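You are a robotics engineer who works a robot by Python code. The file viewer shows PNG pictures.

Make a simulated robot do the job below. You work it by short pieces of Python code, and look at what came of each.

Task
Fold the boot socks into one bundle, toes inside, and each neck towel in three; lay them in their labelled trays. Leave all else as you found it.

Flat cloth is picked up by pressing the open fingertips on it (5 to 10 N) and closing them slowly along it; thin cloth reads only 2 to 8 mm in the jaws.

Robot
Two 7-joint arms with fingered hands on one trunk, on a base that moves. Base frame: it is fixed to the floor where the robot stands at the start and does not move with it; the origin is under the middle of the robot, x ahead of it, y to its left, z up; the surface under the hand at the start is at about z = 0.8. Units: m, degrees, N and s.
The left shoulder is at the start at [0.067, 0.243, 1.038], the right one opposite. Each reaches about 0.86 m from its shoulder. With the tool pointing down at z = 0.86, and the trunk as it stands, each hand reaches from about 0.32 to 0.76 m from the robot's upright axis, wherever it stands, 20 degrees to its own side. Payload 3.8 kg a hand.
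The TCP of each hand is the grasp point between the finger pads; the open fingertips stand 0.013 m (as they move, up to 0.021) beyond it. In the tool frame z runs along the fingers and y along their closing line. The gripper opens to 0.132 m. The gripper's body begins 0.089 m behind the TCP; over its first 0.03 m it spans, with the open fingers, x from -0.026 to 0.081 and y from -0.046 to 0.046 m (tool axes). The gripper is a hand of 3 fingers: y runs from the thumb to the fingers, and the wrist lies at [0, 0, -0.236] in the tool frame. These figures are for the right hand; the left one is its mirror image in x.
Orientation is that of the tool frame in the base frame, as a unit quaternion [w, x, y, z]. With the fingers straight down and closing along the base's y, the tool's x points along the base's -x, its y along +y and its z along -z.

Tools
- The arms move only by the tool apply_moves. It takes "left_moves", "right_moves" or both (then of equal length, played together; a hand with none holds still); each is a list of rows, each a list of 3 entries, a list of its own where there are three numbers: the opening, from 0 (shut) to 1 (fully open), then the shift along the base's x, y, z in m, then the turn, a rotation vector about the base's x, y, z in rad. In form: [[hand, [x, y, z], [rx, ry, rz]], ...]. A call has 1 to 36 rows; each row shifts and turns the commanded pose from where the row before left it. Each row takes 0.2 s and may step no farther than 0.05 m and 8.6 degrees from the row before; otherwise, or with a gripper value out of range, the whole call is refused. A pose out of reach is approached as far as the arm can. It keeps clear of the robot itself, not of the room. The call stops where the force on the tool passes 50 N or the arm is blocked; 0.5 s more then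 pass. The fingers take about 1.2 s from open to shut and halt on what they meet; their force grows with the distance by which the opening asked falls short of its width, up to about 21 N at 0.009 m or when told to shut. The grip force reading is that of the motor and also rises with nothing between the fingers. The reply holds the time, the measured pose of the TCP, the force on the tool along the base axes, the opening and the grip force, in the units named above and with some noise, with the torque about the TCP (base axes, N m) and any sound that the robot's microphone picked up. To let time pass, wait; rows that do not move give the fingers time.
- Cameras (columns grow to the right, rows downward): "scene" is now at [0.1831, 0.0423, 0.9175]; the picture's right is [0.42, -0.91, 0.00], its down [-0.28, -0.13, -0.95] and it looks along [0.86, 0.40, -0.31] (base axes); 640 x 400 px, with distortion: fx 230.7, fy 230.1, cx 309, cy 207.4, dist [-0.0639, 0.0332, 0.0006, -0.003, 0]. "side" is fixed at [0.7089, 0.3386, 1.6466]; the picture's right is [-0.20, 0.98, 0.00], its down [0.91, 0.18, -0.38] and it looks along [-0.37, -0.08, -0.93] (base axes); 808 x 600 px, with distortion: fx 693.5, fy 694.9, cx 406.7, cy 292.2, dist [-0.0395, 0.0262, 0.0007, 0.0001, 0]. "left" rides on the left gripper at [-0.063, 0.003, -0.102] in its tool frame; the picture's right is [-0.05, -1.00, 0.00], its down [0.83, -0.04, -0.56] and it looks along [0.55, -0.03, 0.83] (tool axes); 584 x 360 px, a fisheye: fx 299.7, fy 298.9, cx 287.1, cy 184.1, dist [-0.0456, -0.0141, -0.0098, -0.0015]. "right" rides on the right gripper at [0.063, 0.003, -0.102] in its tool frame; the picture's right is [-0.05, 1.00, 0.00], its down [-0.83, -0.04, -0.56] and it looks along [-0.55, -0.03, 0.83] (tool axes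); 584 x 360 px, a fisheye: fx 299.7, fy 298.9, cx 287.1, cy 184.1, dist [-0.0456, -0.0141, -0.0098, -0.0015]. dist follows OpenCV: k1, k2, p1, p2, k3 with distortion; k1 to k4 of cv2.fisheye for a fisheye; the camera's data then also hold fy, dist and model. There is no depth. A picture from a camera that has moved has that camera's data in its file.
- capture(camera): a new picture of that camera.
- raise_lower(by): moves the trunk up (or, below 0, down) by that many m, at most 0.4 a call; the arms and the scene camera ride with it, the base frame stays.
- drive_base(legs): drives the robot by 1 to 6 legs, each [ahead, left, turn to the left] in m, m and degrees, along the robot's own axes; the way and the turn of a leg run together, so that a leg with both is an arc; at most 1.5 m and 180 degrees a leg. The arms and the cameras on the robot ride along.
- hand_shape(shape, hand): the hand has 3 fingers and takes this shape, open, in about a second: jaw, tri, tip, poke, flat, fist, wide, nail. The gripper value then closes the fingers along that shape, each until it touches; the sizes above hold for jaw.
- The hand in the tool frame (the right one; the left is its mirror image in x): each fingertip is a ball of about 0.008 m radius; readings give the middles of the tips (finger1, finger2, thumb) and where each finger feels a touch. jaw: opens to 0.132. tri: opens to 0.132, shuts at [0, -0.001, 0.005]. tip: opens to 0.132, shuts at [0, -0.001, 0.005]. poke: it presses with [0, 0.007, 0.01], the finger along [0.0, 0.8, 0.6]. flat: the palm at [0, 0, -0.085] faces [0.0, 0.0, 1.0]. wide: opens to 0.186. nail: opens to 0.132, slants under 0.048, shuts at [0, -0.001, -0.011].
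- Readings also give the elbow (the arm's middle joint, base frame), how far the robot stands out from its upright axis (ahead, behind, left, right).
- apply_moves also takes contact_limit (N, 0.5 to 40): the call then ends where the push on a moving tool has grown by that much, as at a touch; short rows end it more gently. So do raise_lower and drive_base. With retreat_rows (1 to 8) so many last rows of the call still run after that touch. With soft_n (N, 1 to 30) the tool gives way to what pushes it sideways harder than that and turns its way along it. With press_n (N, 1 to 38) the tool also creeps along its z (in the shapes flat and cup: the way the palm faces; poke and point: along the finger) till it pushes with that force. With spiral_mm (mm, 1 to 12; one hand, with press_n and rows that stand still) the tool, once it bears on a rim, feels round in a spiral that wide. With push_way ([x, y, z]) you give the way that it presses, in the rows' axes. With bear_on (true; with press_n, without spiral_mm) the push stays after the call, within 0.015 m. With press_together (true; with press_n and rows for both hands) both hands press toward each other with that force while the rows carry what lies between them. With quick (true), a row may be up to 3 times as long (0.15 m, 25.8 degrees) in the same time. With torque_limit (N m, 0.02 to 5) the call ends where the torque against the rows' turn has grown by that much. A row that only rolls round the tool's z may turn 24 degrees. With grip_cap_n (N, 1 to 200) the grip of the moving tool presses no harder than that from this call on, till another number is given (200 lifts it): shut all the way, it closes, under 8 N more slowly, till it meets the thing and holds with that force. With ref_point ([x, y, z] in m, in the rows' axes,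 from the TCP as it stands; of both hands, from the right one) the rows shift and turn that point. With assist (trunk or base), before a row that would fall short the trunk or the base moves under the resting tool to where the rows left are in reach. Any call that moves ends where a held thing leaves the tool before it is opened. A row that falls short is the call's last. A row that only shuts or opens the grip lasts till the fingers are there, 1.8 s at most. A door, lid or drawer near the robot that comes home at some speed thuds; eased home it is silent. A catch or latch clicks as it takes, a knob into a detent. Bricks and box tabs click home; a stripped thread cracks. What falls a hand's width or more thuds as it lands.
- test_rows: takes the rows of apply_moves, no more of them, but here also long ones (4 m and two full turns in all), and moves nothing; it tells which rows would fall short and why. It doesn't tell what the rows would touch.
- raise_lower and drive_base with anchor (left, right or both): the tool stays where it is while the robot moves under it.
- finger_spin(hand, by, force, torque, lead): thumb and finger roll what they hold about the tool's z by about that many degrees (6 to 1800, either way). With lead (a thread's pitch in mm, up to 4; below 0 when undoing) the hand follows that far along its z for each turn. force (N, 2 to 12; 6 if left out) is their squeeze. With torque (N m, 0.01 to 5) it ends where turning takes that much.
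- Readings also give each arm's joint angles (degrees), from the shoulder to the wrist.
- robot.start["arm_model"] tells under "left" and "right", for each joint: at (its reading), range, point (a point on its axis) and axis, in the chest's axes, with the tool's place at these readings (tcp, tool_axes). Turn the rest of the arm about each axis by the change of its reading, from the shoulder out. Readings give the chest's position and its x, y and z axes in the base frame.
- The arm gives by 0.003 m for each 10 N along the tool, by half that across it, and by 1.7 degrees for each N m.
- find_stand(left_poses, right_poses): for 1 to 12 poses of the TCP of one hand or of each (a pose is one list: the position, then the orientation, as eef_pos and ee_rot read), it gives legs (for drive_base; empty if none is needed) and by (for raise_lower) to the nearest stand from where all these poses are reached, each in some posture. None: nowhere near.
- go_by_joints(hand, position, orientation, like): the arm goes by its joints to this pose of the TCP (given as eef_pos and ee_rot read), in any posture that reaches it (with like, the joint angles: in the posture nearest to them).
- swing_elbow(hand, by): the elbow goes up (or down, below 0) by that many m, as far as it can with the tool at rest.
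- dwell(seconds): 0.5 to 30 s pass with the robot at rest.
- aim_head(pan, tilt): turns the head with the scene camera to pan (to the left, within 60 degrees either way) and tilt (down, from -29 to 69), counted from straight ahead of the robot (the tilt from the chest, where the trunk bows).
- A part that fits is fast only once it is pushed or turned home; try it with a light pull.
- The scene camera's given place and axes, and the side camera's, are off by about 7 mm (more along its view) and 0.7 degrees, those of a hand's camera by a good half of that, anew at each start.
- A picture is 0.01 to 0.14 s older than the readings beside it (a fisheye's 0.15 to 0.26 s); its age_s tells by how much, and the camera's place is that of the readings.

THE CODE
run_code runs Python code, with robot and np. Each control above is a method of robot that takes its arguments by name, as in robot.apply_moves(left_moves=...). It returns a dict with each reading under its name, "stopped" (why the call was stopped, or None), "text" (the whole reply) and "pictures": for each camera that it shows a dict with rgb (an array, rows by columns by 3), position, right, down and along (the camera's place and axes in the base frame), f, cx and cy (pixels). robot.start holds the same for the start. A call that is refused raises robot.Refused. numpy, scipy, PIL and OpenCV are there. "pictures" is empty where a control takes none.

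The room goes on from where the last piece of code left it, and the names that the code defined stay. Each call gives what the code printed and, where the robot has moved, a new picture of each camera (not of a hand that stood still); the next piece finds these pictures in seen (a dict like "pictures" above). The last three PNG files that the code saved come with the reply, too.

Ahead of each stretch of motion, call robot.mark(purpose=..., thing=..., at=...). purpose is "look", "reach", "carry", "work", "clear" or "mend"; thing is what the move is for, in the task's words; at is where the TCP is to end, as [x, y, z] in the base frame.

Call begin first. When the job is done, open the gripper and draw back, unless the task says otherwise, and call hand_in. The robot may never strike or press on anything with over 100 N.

Request:
begin()

```text
The code runs in /workdir/runs/start0.
time_s: 0.0
left_eef_pos: [0.3336, 0.4175, 0.9636]
left_ee_rot: [0.0, 0.0, 1.0, 0.0]
left_force: [1.1, 0.6, 0.8]
left_torque: [0.04, -0.01, 0.01]
left_grip_width: 0.132
left_finger_force: 0.0
left_shape: jaw
left_fingertips: [[-0.0112, 0.0735, 0.005], [0.0127, 0.0735, 0.0047], [0.0002, -0.0752, 0.0047]]
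left_joint angles: [7.4, 93.2, 53.1, 121.0, -70.8, 115.2, -50.9]
left_elbow: [0.1126, 0.5621, 1.068]
right_eef_pos: [0.4304, 0.0832, 0.9761]
right_ee_rot: [0.0, 0.0, 1.0, 0.0]
right_force: [0.3, 0.3, 0.2]
right_torque: [-0.04, 0.0, 0.0]
right_grip_width: 0.1319
right_finger_force: 0.1
right_shape: jaw
right_fingertips: [[0.0118, 0.0737, 0.0051], [-0.0125, 0.0732, 0.005], [0.0, -0.0752, 0.0039]]
right_joint angles: [121.5, 22.6, -50.1, 87.7, 91.8, -115.2, 2.4]
right_elbow: [0.4097, -0.1839, 1.0848]
trunk travel left (down, up): [-0.35, 0.132]
robot x, y, heading: [0.003, -0.0007, 0.2]
stands out: [0.488, 0.28, 0.629, 0.303]
chest position: [0.0461, 0.0007, 1.05]
chest axes: [[0.874, 0.0, -0.4859], [0.0, 1.0, 0.0], [0.4859, 0.0, 0.874]]
head pan, tilt: [24.8, 18.0]
at 0 s; pictures: scene, right, left, side
```

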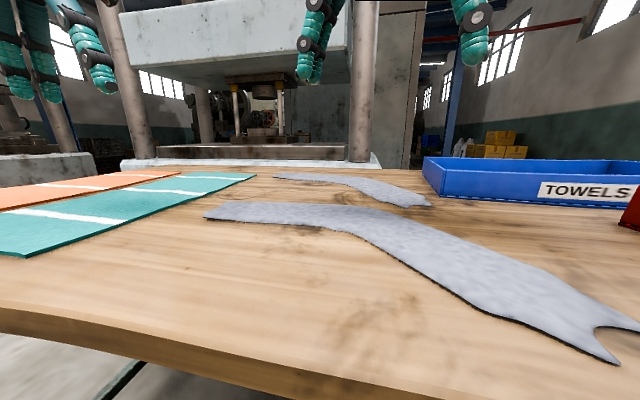

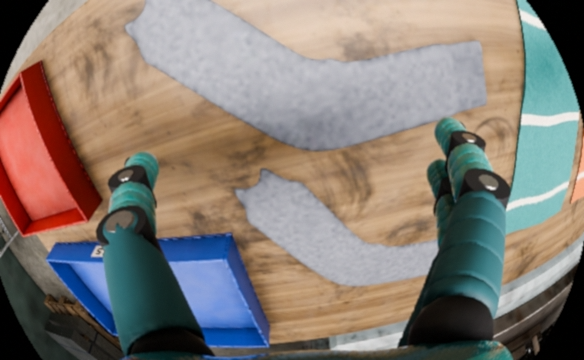

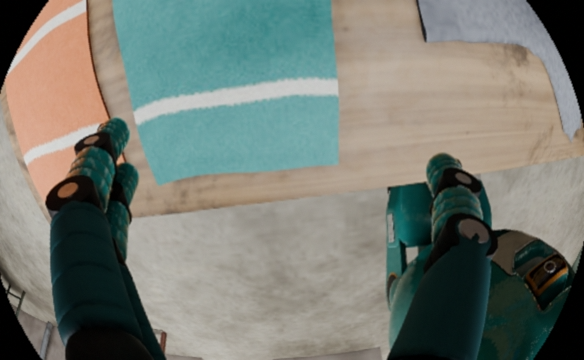

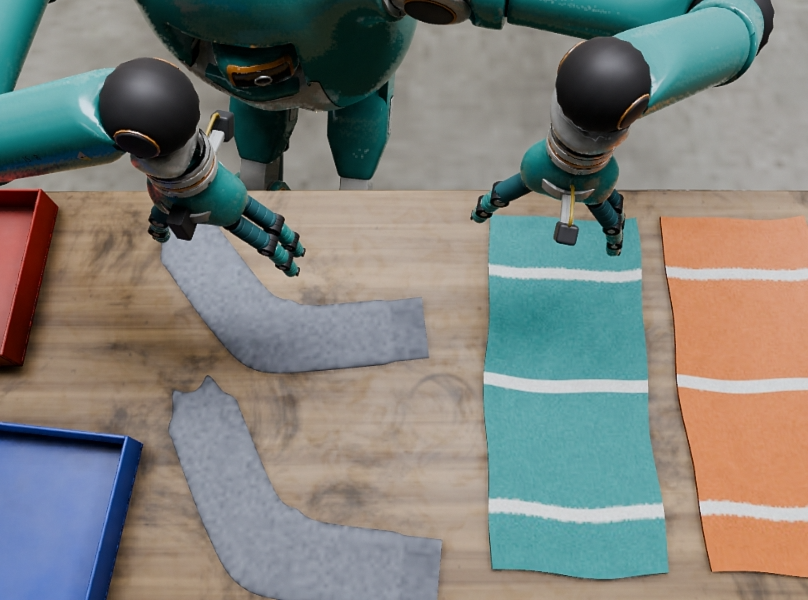

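```python
import cv2, numpy as np
from PIL import Image
print(robot.start.keys())
for k,v in robot.start['pictures'].items():
    print(k,{a:(b if a!='rgb' else b.shape) for a,b in v.items()})
print(robot.start['arm_model'])
print(robot.start['text'])
print([m for m in dir(robot) if not m.startswith('_')])
```

```text
dict_keys(['stopped', 'text', 'time_s', 'left_eef_pos', 'left_ee_rot', 'left_force', 'left_torque', 'left_grip_width', 'left_finger_force', 'left_shape', 'left_fingertips', 'left_joint angles', 'left_elbow', 'right_eef_pos', 'right_ee_rot', 'right_force', 'right_torque', 'right_grip_width', 'right_finger_force', 'right_shape', 'right_fingertips', 'right_joint angles', 'right_elbow', 'trunk travel left (down, up)', 'robot x, y, heading', 'stands out', 'chest position', 'chest axes', 'head pan, tilt', 'pictures', 'arm_model'])
scene {'position': array([0.1831, 0.0423, 0.9175]), 'right': array([ 0.4189, -0.908 ,  0.    ]), 'down': array([-0.2804, -0.1294, -0.9511]), 'along': array([ 0.8637,  0.3984, -0.3088]), 'f': 230.7, 'cx': 309.0, 'cy': 207.4, 'fy': 230.1, 'dist': array([-0.0639,  0.0332,  0.0006, -0.003 ,  0.    ]), 'model': 'radial', 'age_s': 0.035, 'rgb': (400, 640, 3)}
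right {'position': array([0.3696, 0.0866, 1.077 ]), 'right': array([5.150e-02, 9.986e-01, 7.000e-04]), 'down': array([ 0.8303, -0.0431,  0.5556]), 'along': array([ 0.5549, -0.028 , -0.8314]), 'f': 299.7, 'cx': 287.1, 'cy': 184.1, 'fy': 298.9, 'dist': array([-0.0456, -0.0141, -0.0098, -0.0015]), 'model': 'fisheye', 'age_s': 0.242, 'rgb': (360, 584, 3)}
left {'position': array([0.3953, 0.4211, 1.0657]), 'right': array([ 0.0516, -0.9987, -0.0011]), 'down': array([-0.8306, -0.0435,  0.5552]), 'along': array([-0.5544, -0.0277, -0.8317]), 'f': 299.7, 'cx': 287.1, 'cy': 184.1, 'fy': 298.9, 'dist': array([-0.0456, -0.0141, -0.0098, -0.0015]), 'model': 'fisheye', 'age_s': 0.188, 'rgb': (360, 584, 3)}
side {'position': array([0.7089, 0.3386, 1.6466]), 'right': array([-0.198 ,  0.9802,  0.    ]), 'down': array([ 0.907 ,  0.1832, -0.3792]), 'along': array([-0.3717, -0.0751, -0.9253]), 'f': 693.5, 'cx': 406.7, 'cy': 292.2, 'fy': 694.9, 'dist': array([-0.0395,  0.0262,  0.0007,  0.0001,  0.    ]), 'model': 'radial', 'age_s': 0.028, 'rgb': (600, 808, 3)}
{'left': {'at': [7.43, 93.2, 53.14, 121.03, -70.85, 115.16, -50.93], 'range': [[-66.0, 170.0], [-23.0, 147.0], [-147.0, 147.0], [2.0, 144.0], [-164.0, 164.0], [-115.0, 115.0], [-172.0, 172.0]], 'point': [[0.02, 0.1739, 0.0], [0.0226, 0.2429, 0.0002], [0.0257, 0.3394, 0.0057], [0.0473, 0.5626, 0.0444], [0.0945, 0.5326, 0.127], [0.1769, 0.4171, 0.2713], [0.2037, 0.4171, 0.2232]], 'axis': [[0.0, -0.9553, -0.2955], [0.9916, -0.0382, 0.1235], [-0.0313, -0.9978, -0.0577], [0.8687, 0.0014, -0.4953], [-0.4075, 0.5706, -0.713], [0.5511, 0.7762, 0.3063], [-0.4859, 0.0001, 0.874]], 'slides': [False, False, False, False, False, False, False], 'tcp': [0.2918, 0.4171, 0.0647], 'tool_axes': [[-0.874, 0.0002, -0.4859], [0.0002, 1.0, 0.0], [0.4859, -0.0001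, -0.874]]}, 'right': {'at': [121.52, 22.56, -50.12, 87.67, 91.83, -115.17, 2.36], 'range': [[-66.0, 170.0], [-23.0, 147.0], [-147.0, 147.0], [2.0, 144.0], [-164.0, 164.0], [-115.0, 115.0], [-172.0, 172.0]], 'point': [[0.02, -0.1739, 0.0], [0.0374, -0.2337, 0.0297], [0.1195, -0.2275, 0.0804], [0.3029, -0.1863, 0.2087], [0.3055, -0.0994, 0.2575], [0.2571, 0.0837, 0.329], [0.2839, 0.0837, 0.281]], 'axis': [[0.0, -0.9553, 0.2955], [0.5228, -0.2519, -0.8144], [0.8487, 0.0643, 0.525], [-0.4524, -0.4258, 0.7836], [-0.2392, 0.9044, 0.3534], [0.8732, 0.0411, 0.4856], [0.4861, -0.0001, -0.8739]], 'slides': [False, False, False, False, False, False, False], 'tcp': [0.372, 0.0836, 0.1225], 'tool_axes': [[-0.8739, 0.0001, -0.4861], [0.0002, 1.0, -0.0001], [0.4861, -0.0001, -0.8739]]}}
time_s: 0.0
left_eef_pos: [0.3336, 0.4175, 0.9636]
left_ee_rot: [0.0, 0.0, 1.0, 0.0]
left_force: [1.1, 0.6, 0.8]
left_torque: [0.04, -0.01, 0.01]
left_grip_width: 0.132
left_finger_force: 0.0
left_shape: jaw
left_fingertips: [[-0.0112, 0.0735, 0.005], [0.0127, 0.0735, 0.0047], [0.0002, -0.0752, 0.0047]]
left_joint angles: [7.4, 93.2, 53.1, 121.0, -70.8, 115.2, -50.9]
left_elbow: [0.1126, 0.5621, 1.068]
right_eef_pos: [0.4304, 0.0832, 0.9761]
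right_ee_rot: [0.0, 0.0, 1.0, 0.0]
right_force: [0.3, 0.3, 0.2]
right_torque: [-0.04, 0.0, 0.0]
right_grip_width: 0.1319
right_finger_force: 0.1
right_shape: jaw
right_fingertips: [[0.0118, 0.0737, 0.0051], [-0.0125, 0.0732, 0.005], [0.0, -0.0752, 0.0039]]
right_joint angles: [121.5, 22.6, -50.1, 87.7, 91.8, -115.2, 2.4]
right_elbow: [0.4097, -0.1839, 1.0848]
trunk travel left (down, up): [-0.35, 0.132]
robot x, y, heading: [0.003, -0.0007, 0.2]
stands out: [0.488, 0.28, 0.629, 0.303]
chest position: [0.0461, 0.0007, 1.05]
chest axes: [[0.874, 0.0, -0.4859], [0.0, 1.0, 0.0], [0.4859, 0.0, 0.874]]
head pan, tilt: [24.8, 18.0]
['Refused', 'start']
at 0 s; pictures: none, as the robot has not moved
```

```python
def K(c): return np.array([[c['f'],0,c['cx']],[0,c['fy'],c['cy']],[0,0,1.]])
def Rc(c): return np.array([c['right'],c['down'],c['along']],float)
def proj(c,P):
    P=np.asarray(P,float).reshape(-1,3)
    q=(P-c['position'])@Rc(c).T
    d=np.asarray(c['dist'],float)
    if c['model']=='fisheye':
        r=np.hypot(q[:,0],q[:,1]); th=np.arctan2(r,q[:,2])
        td=th*(1+d[0]*th**2+d[1]*th**4+d[2]*th**6+d[3]*th**8)
        s=td/np.maximum(r,1e-9)
        u=q[:,0]*s; v=q[:,1]*s; bad=th>1.25
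    else:
        z=np.maximum(q[:,2],1e-6); x=q[:,0]/z; y=q[:,1]/z; r2=x*x+y*y
        k=1+d[0]*r2+d[1]*r2**2+d[4]*r2**3
        u=x*k+2*d[2]*x*y+d[3]*(r2+2*x*x); v=y*k+d[2]*(r2+2*y*y)+2*d[3]*x*y
        bad=(q[:,2]<=0.01)|(r2>4)
    o=np.stack([u*c['f']+c['cx'],v*c['fy']+c['cy']],1); o[bad]=-1000
    return o
def ray(c,uv):
    uv=np.asarray(uv,float).reshape(-1,1,2); d=np.asarray(c['dist'],float)
    if c['model']=='fisheye': n=cv2.fisheye.undistortPoints(uv,K(c),d)
    else: n=cv2.undistortPointsIter(uv,K(c),d,None,None,(3,100,1e-9))
    n=n.reshape(-1,2); r=np.c_[n,np.ones(len(n))]@Rc(c)
    return r/np.linalg.norm(r,axis=1,keepdims=True)
def back(c,uv,z=0.8):
    r=ray(c,uv); t=(z-c['position'][2])/r[:,2]
    return c['position']+r*t[:,None]
def tri(obs):
    A=np.zeros((3,3)); b=np.zeros(3)
    for c,uv in obs:
        r=ray(c,uv)[0]; M=np.eye(3)-np.outer(r,r); A+=M; b+=M@c['position']
    return np.linalg.solve(A,b)
def ortho(c,x0=0.15,x1=0.85,y0=-0.45,y1=0.85,z=0.8,res=0.001,grid=0.05):
    # up = +x, left = +y
    xs=np.arange(x1,x0,-res); ys=np.arange(y1,y0,-res)
    X,Y=np.meshgrid(xs,ys,indexing='ij')
    uv=proj(c,np.c_[X.ravel(),Y.ravel(),np.full(X.size,z)]).reshape(X.shape+(2,)).astype(np.float32)
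    im=cv2.remap(np.ascontiguousarray(c['rgb']),uv[...,0],uv[...,1],cv2.INTER_CUBIC)
    if grid:
        o=im.copy()
        for x in np.arange(np.ceil(x0/grid)*grid,x1,grid):
            r=int(round((x1-x)/res)); cv2.line(o,(0,r),(o.shape[1],r),(255,255,0),1); cv2.putText(im,'%.2f'%x,(2,r-2),0,0.4,(255,255,255),1);cv2.putText(o,'%.2f'%x,(2,r-2),0,0.4,(255,255,255),1)
        for y in np.arange(np.ceil(y0/grid)*grid,y1,grid):
            q=int(round((y1-y)/res)); cv2.line(o,(q,0),(q,o.shape[0]),(255,255,0),1); cv2.putText(im,'%.2f'%y,(q+2,12),0,0.4,(255,255,255),1);cv2.putText(o,'%.2f'%y,(q+2,12),0,0.4,(255,255,255),1)
        im=cv2.addWeighted(im,0.7,o,0.3,0)
    return im
def save(im,n,s=1):
    if s!=1: im=cv2.resize(im,None,fx=s,fy=s,interpolation=cv2.INTER_CUBIC)
    Image.fromarray(im).save(n)
S=robot.start['pictures']
save(ortho(S['side']),'o_side.png')
save(ortho(S['right']),'o_right.png')
save(ortho(S['left']),'o_left.png')
```

```text
at 0 s; pictures: o_side.png, o_right.png, o_left.png
```

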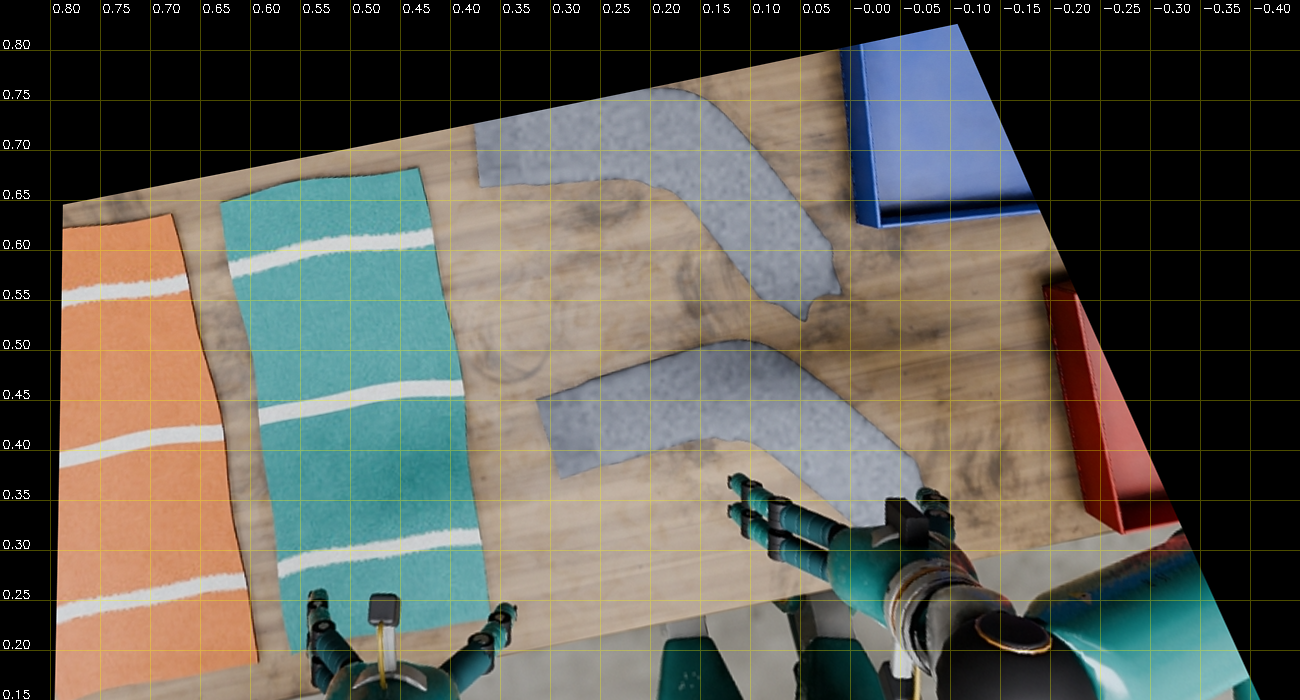

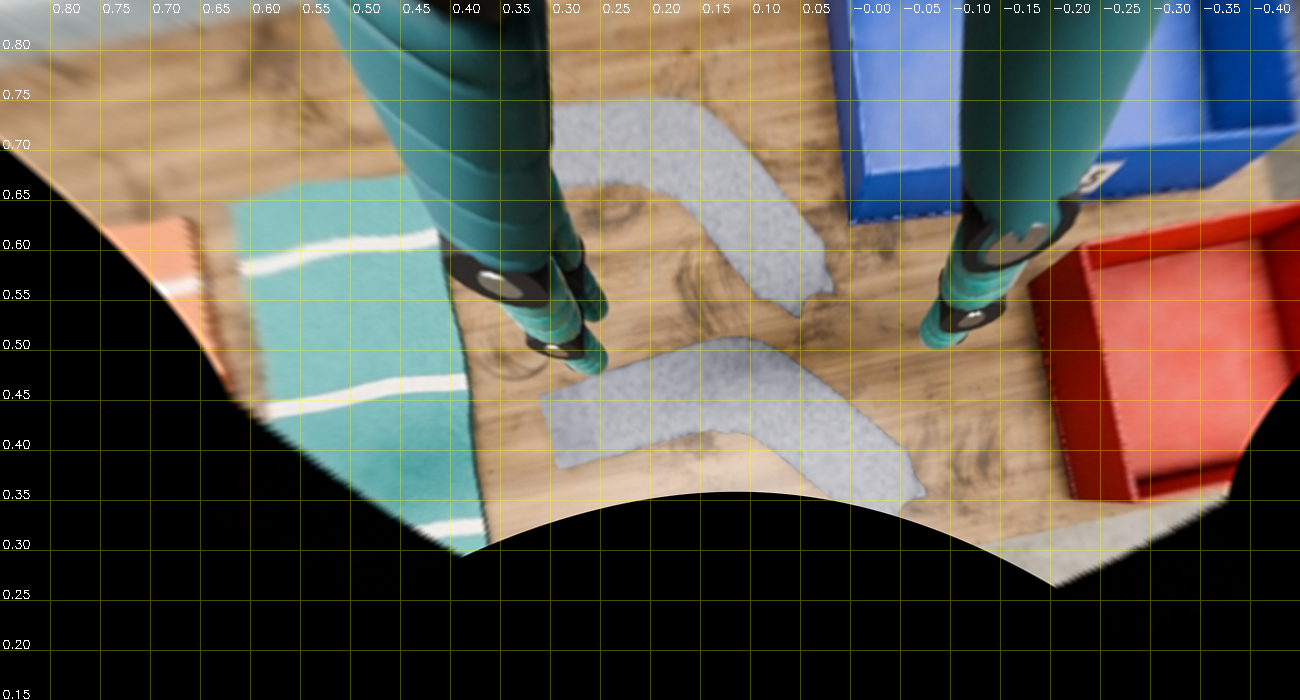

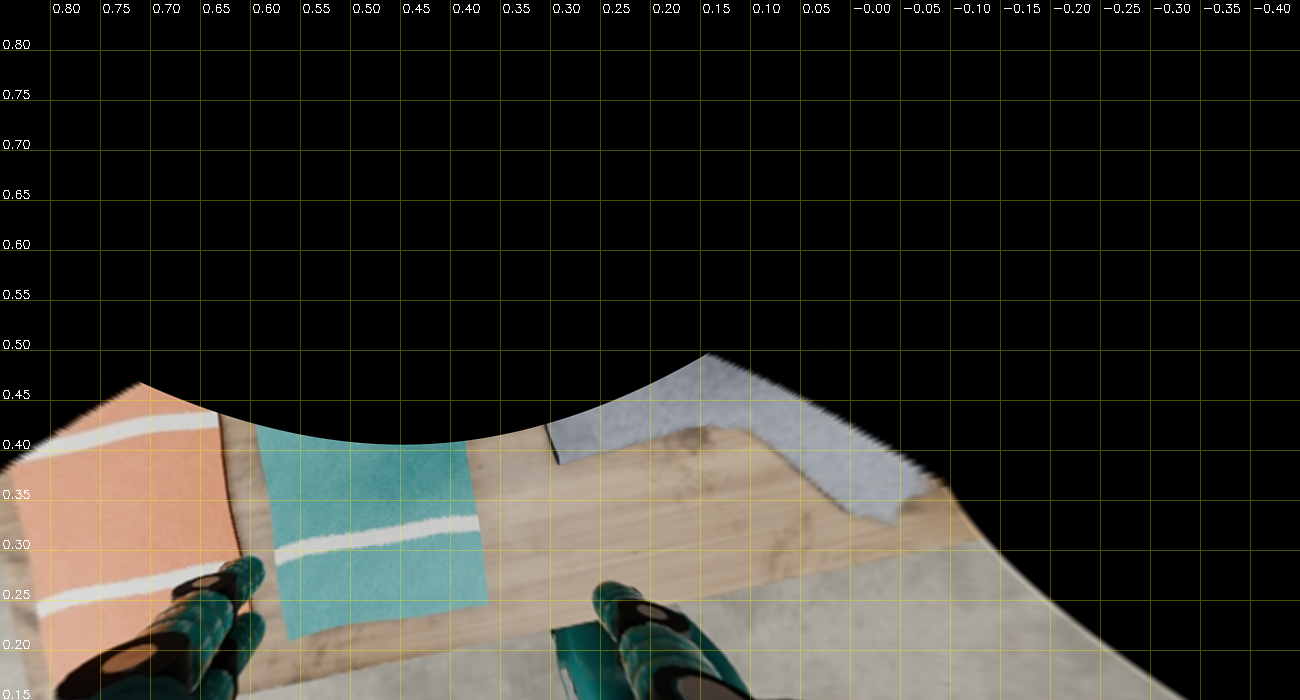

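```python
save(S['scene']['rgb'],'a.png',2)
save(S['side']['rgb'],'b.png',2)
save(S['right']['rgb'],'c.png',2.5)
```

```text
at 0 s; pictures: a.png, b.png, c.png
```

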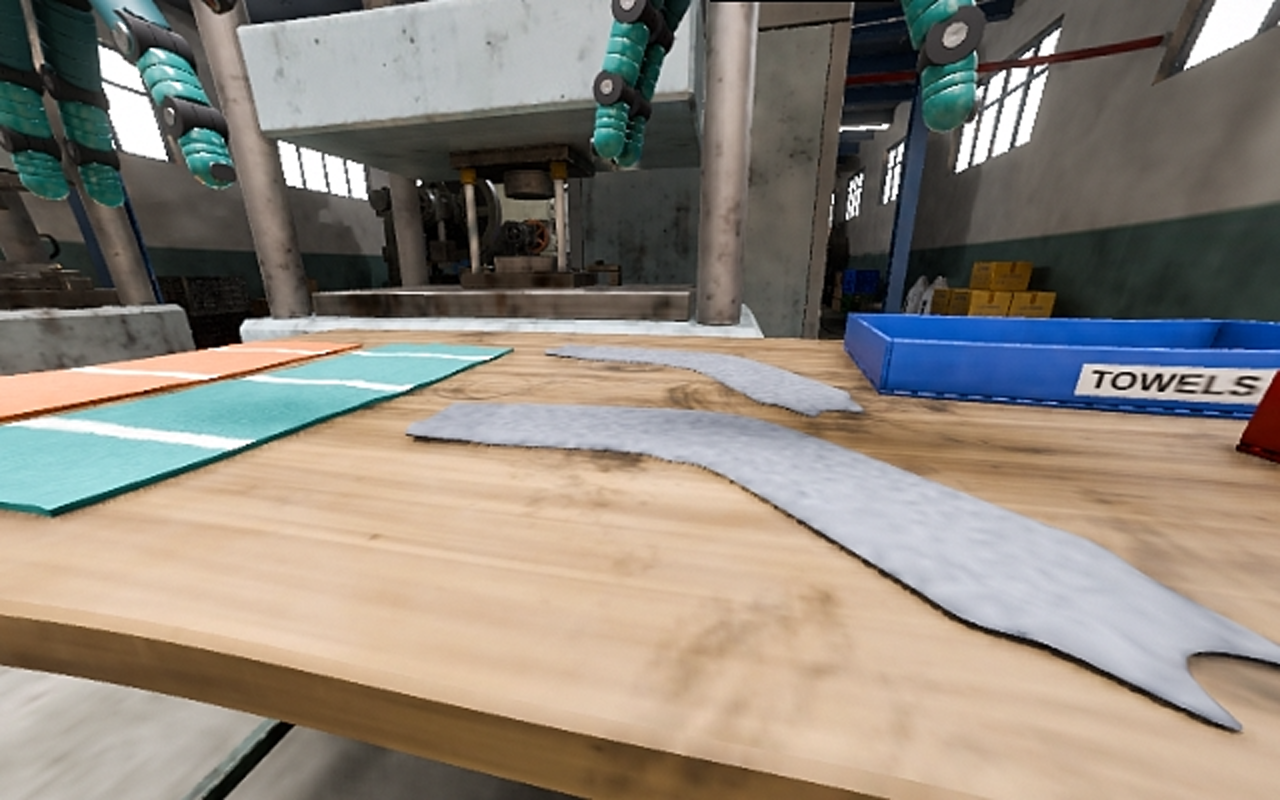

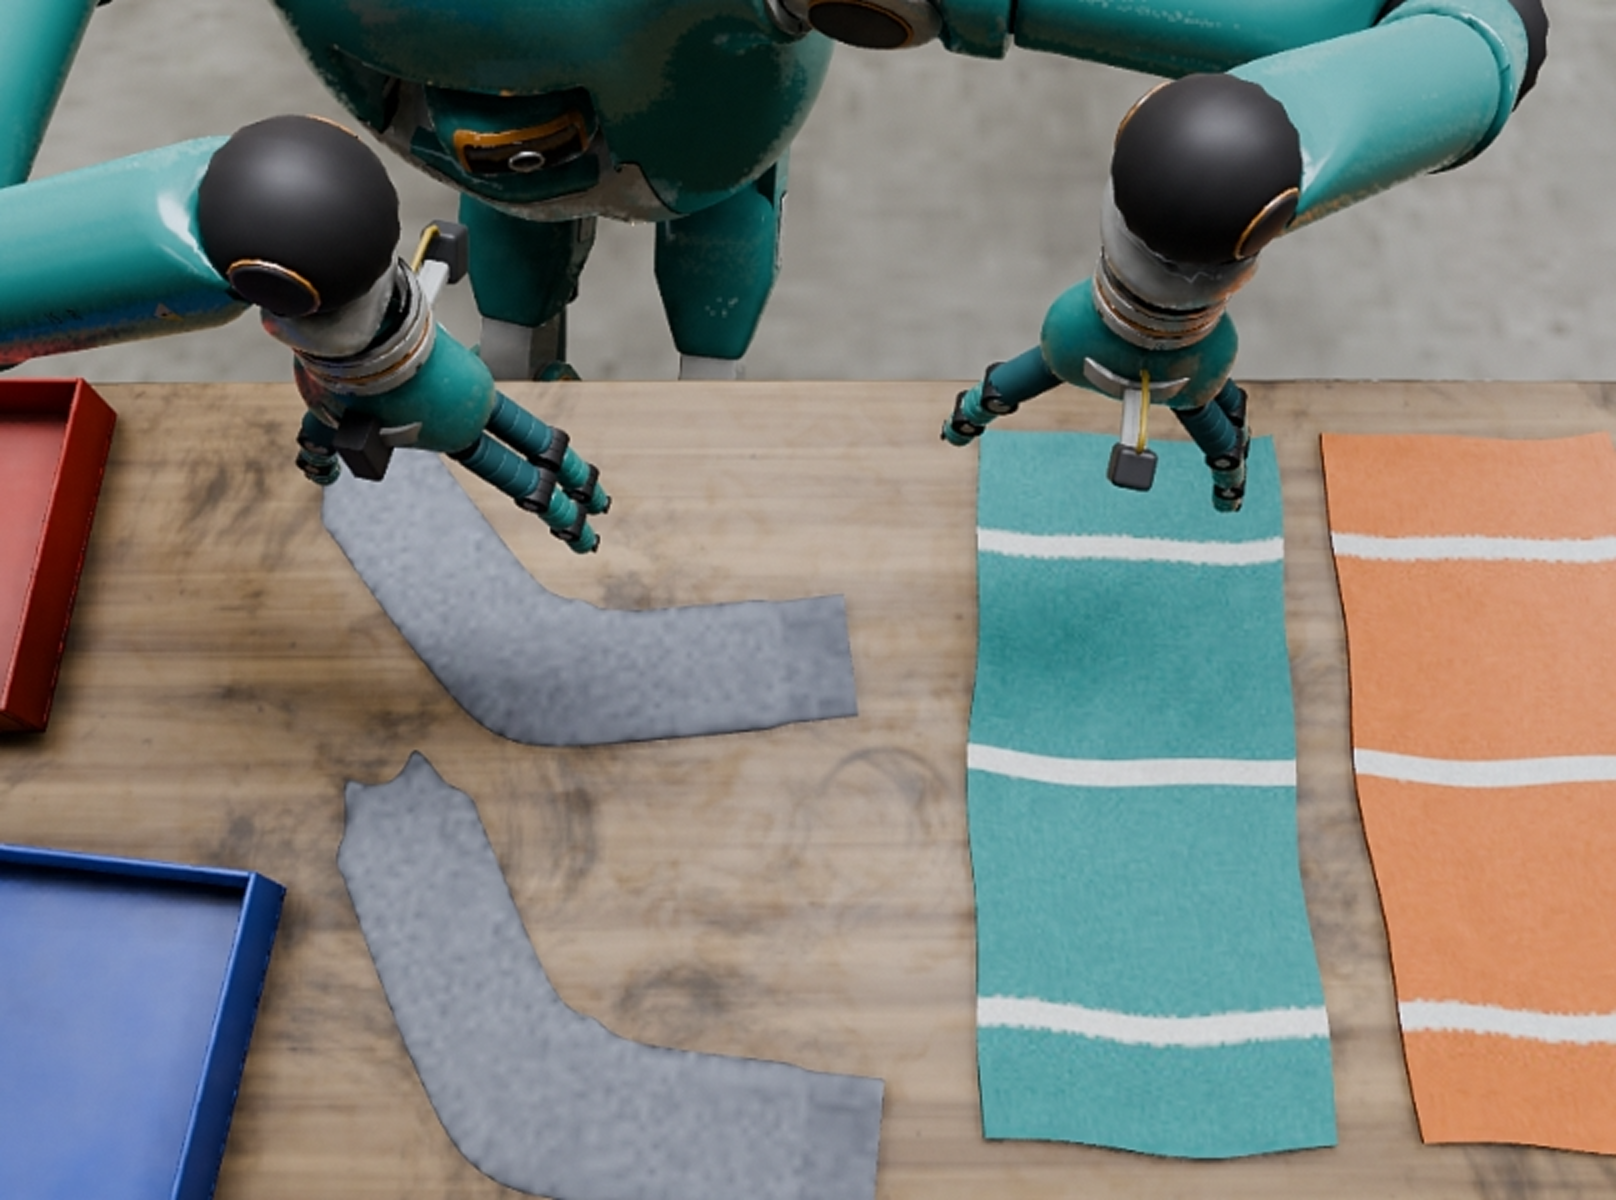

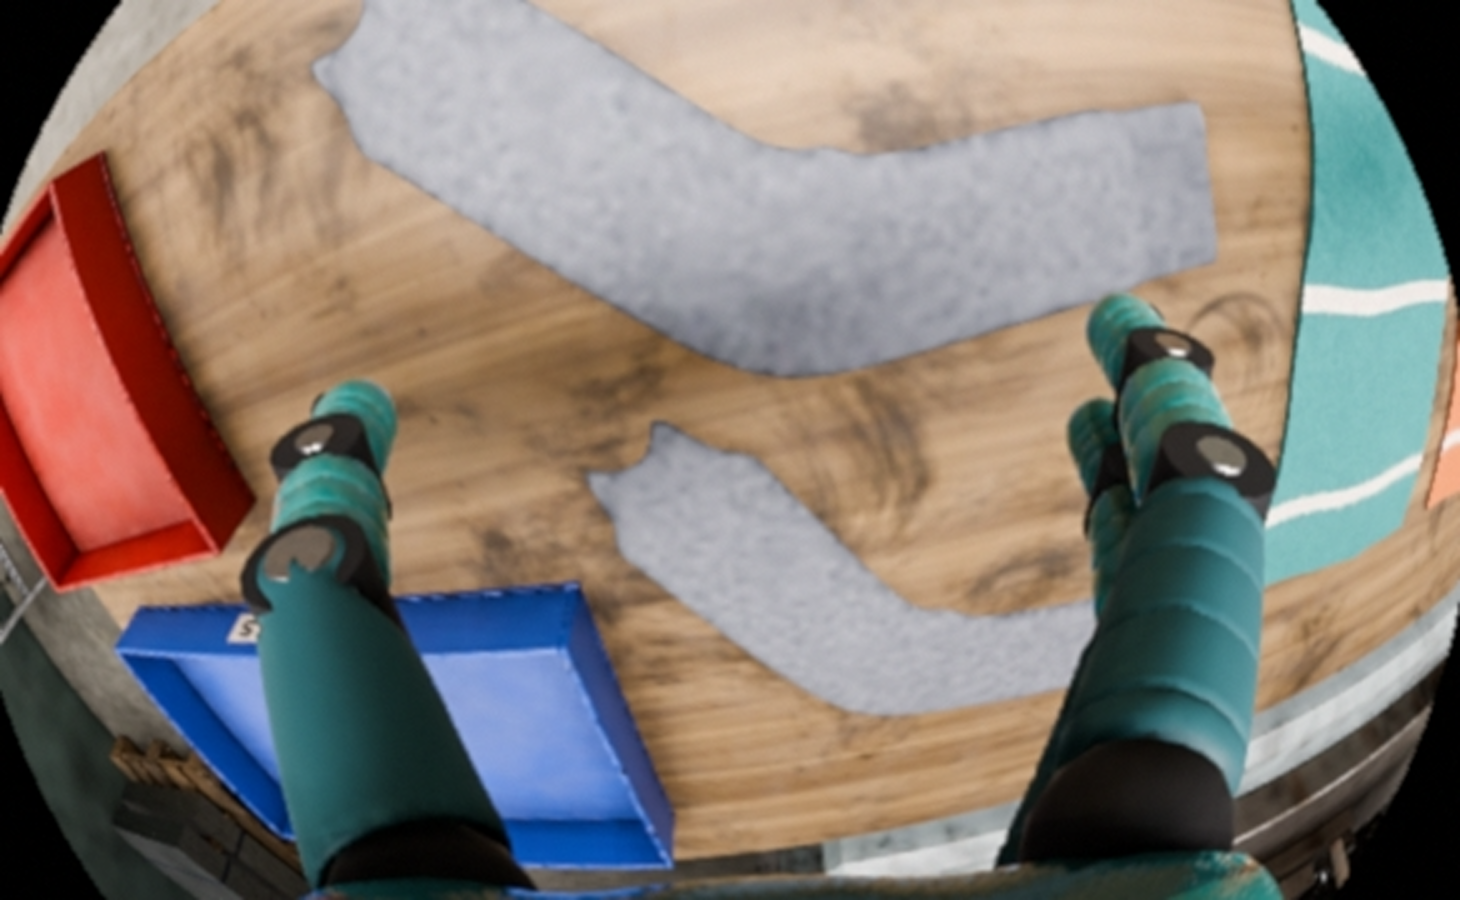

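```python
robot.mark(purpose="look",thing="labelled trays",at=list(robot.start['right_eef_pos']))
r=robot.aim_head(pan=-35,tilt=10)
c=robot.capture(camera='scene')
print(c.keys()); 
H1=c['pictures']['scene']; print({a:b for a,b in H1.items() if a!='rgb'})
save(H1['rgb'],'a.png',2)
```

```text
dict_keys(['stopped', 'text', 'taken', 'pictures'])
{'position': array([ 0.1746, -0.0572,  0.9317]), 'right': array([-0.5659, -0.8245,  0.    ]), 'down': array([-0.1424,  0.0978, -0.985 ]), 'along': array([ 0.8121, -0.5574, -0.1728]), 'f': 230.7, 'cx': 309.0, 'cy': 207.4, 'fy': 230.1, 'dist': array([-0.0639,  0.0332,  0.0006, -0.003 ,  0.    ]), 'model': 'radial', 'age_s': 0.027}
at 2 s; pictures: scene, side, a.png
```

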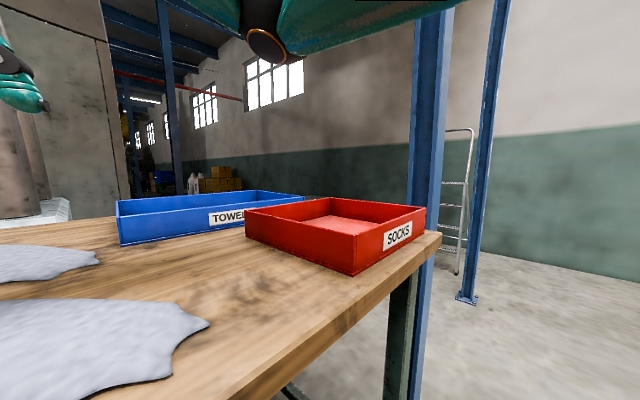

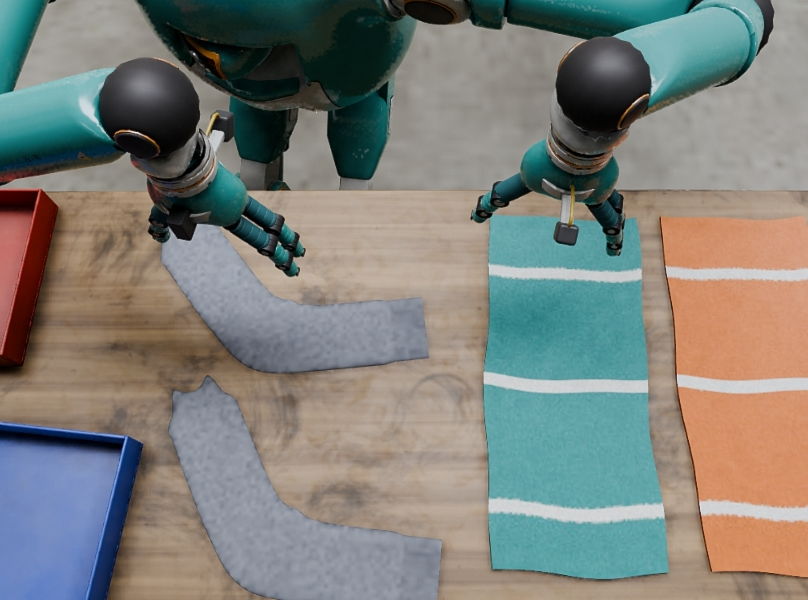

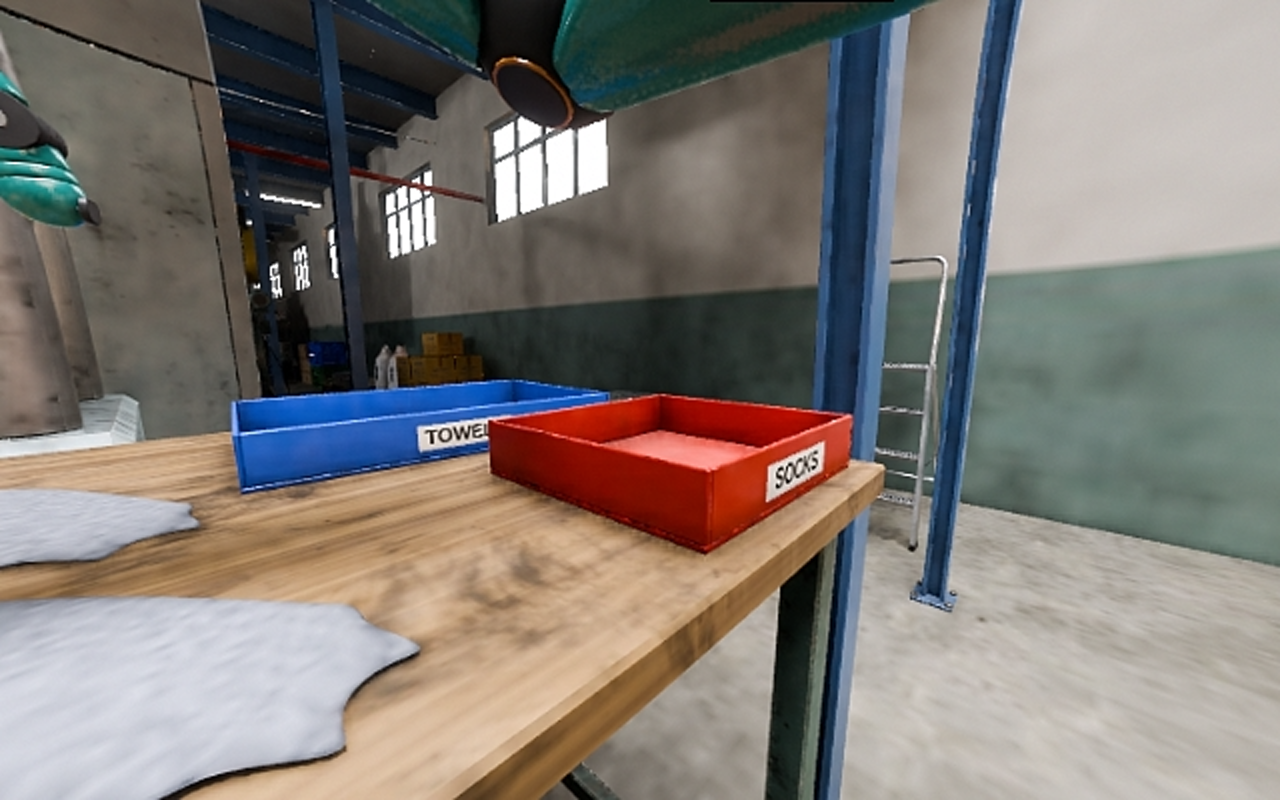

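```python
np.set_printoptions(precision=4,suppress=True)
sd=S['side']; rt=S['right']; lf=S['left']; sc=S['scene']
print('red bottom corners (scene):',back(H1,np.array([[491,473],[706,552],[848,466]])/2))
print('red bottom (side):',back(sd,np.array([[117,413],[45,731]])/2))
print('red bottom (right):',back(rt,np.array([[105,153],[256,497]])/2.5))
print('red top near-left tri:',tri([(H1,np.array([712,471])/2),(sd,np.array([82,379])/2),(rt,np.array([50,184])/2.5)]))
print('red top far-left tri:',tri([(H1,np.array([488,421])/2),(rt,np.array([217,553])/2.5)]))
for z in (0.845,0.85,0.855):
    print(z,'red top (scene):',back(H1,np.array([[488,421],[712,471],[852,415],[661,394]])/2,z)[:,:2].tolist())
    print(z,'red top (right):',back(rt,np.array([[217,553],[50,184],[58,590]])/2.5,z)[:,:2].tolist())
    print(z,'blue top (right):',back(rt,np.array([[569,648],[116,652],[672,868],[290,838]])/2.5,z)[:,:2].tolist())
print('blue bottom (right)',back(rt,np.array([[580,583],[138,606]])/2.5))
print('blue bottom (side)',back(sd,np.array([[286,888]])/2))
print('blue bottom (scene)',back(H1,np.array([[241,493]])/2),back(sc,np.array([[878,393]])/2))
print('blue top tri',tri([(sd,np.array([253,872])/2),(rt,np.array([569,648])/2.5),(H1,np.array([238,434])/2)]))
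# table height from shared points
for nm,o in {'cuffA near':[(sd,np.array([844,595])/2),(rt,np.array([1198,103])/2.5),(lf,[425,42]),(sc,np.array([407,433])/2)],
 'cuffA far':[(sd,np.array([857,715])/2),(rt,np.array([1216,260])/2.5)],
 'toeB':[(sd,np.array([416,750])/2),(rt,np.array([657,423])/2.5),(sc,np.array([812,415])/2)],
 'teal near right':[(sd,np.array([984,432])/2),(lf,[339,164]),(sc,np.array([52,512])/2)]}.items():
    print(nm,tri(o),[back(c,u)[0,:2] for c,u in o])
print('table edge',back(sd,np.array([[200,380],[1600,382]])/2))
```

```text
red bottom corners (scene): [[ 0.5948 -0.1976  0.8   ]
 [ 0.3601 -0.2501  0.8   ]
 [ 0.4102 -0.5046  0.8   ]]
red bottom (side): [[ 0.3382 -0.2347  0.8   ]
 [ 0.5647 -0.1911  0.8   ]]
red bottom (right): [[ 0.3532 -0.2196  0.8   ]
 [ 0.5656 -0.1762  0.8   ]]
red top near-left tri: [ 0.3464 -0.2301  0.8528]
red top far-left tri: [ 0.566  -0.1827  0.8519]
0.845 red top (scene): [[0.6265857573362498, -0.2078163599221062], [0.37501476987057303, -0.26812286623149906], [0.4347847405268931, -0.5500135529830915], [0.6923818034021272, -0.4891530638577012]]
0.845 red top (right): [[0.5683293962307605, -0.180281496693172], [0.35293106074360264, -0.2245012823320216], [0.6123020749258792, -0.40153767998554074]]
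0.845 blue top (right): [[0.6270358567524503, 0.0035400309392596974], [0.668679577735057, -0.3638880500155482], [0.8776959992148448, 0.027495829563302897], [0.9120907599286747, -0.32484566785044033]]
0.85 red top (scene): [[0.6005196813653011, -0.19913029533605625], [0.3634568246646577, -0.2559589177752418], [0.4197798535299557, -0.5215929328571923], [0.6625212611067335, -0.46424227586129396]]
0.85 red top (right): [[0.5640464351050976, -0.1745297402989226], [0.3532903051241284, -0.21779651331624522], [0.6070714267593732, -0.3910174713651627]]
0.85 blue top (right): [[0.6214876701845096, 0.005330116479361852], [0.6622338971804222, -0.3541792558341786], [0.86674565440418, 0.028769626339955855], [0.9003991487233154, -0.31597830431918084]]
0.855 red top (scene): [[0.5744536053943524, -0.19044423075000627], [0.3518988794587422, -0.2437949693189847], [0.40477496653301837, -0.49317231273129314], [0.6326607188113397, -0.4393314878648866]]
0.855 red top (right): [[0.5597634739794346, -0.1687779839046732], [0.3536495495046542, -0.2110917443004689], [0.6018407785928672, -0.3804972627447847]]
0.855 blue top (right): [[0.6159394836165688, 0.00712020201946402], [0.6557882166257873, -0.3444704616528089], [0.8557953095935152, 0.030043423116608813], [0.8887075375179558, -0.30711094078792134]]
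blue bottom (right) [[ 0.6266  0.0028  0.8   ]
 [ 0.663  -0.3616  0.8   ]]
blue bottom (side) [[ 0.6278 -0.0055  0.8   ]]
blue bottom (scene) [[ 0.6572 -0.0006  0.8   ]] [[ 0.6838 -0.0109  0.8   ]]
blue top tri [ 0.6271 -0.003   0.8519]
cuffA near [0.3819 0.2909 0.8088] [array([0.3722, 0.2911]), array([0.3817, 0.2912]), array([0.3851, 0.2916]), array([0.4066, 0.3175])]
cuffA far [0.4533 0.3135 0.8009] [array([0.451 , 0.3148]), array([0.4552, 0.3125])]
toeB [0.5298 0.0499 0.8122] [array([0.5289, 0.0464]), array([0.5337, 0.0521]), array([0.5793, 0.0465])]
teal near right [0.2446 0.362  0.8082] [array([0.234, 0.363]), array([0.246, 0.36 ]), array([0.249 , 0.3855])]
table edge [[ 0.3017 -0.1867  0.8   ]
 [ 0.1062  0.7863  0.8   ]]
at 2 s; pictures: none, as the robot has not moved
```

```python
from scipy.spatial.transform import Rotation as Rot, Slerp
from scipy.optimize import least_squares
def q2R(q): return Rot.from_quat([q[1],q[2],q[3],q[0]])
def R2q(R): q=R.as_quat(); return [float(q[3]),float(q[0]),float(q[1]),float(q[2])]
def tips(r,h): return np.array(r[h+'_eef_pos'])+q2R(r[h+'_ee_rot']).apply(np.array(r[h+'_fingertips']))
def crop(c,u0,v0,u1,v1,s,pts=None,col=(255,0,0)):
    im=cv2.resize(np.ascontiguousarray(c['rgb'][v0:v1,u0:u1]),None,fx=s,fy=s,interpolation=cv2.INTER_CUBIC)
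    if pts is not None:
        for p in proj(c,pts): cv2.circle(im,(int((p[0]-u0+.5)*s),int((p[1]-v0+.5)*s)),3,col,-1)
    return im
st=robot.start
T=np.r_[tips(st,'left'),tips(st,'right')]
print(T); print(proj(sd,T))
save(np.vstack([crop(sd,130,190,330,300,6,T),crop(sd,450,170,650,280,6,T)]),'a.png')
save(np.vstack([crop(rt,0,80,584,260,2.5,T),crop(lf,0,80,584,260,2.5,T)]),'b.png')
```

```text
[[0.3448 0.491  0.9586]
 [0.3209 0.491  0.9589]
 [0.3334 0.3423 0.9589]
 [0.4186 0.1569 0.971 ]
 [0.4429 0.1564 0.9711]
 [0.4304 0.008  0.9722]]
[[608.0061 254.5111]
 [609.9604 235.325 ]
 [476.3567 221.3856]
 [294.8086 254.6603]
 [288.4504 274.8147]
 [160.0752 239.4835]]
at 2 s; pictures: a.png, b.png
```

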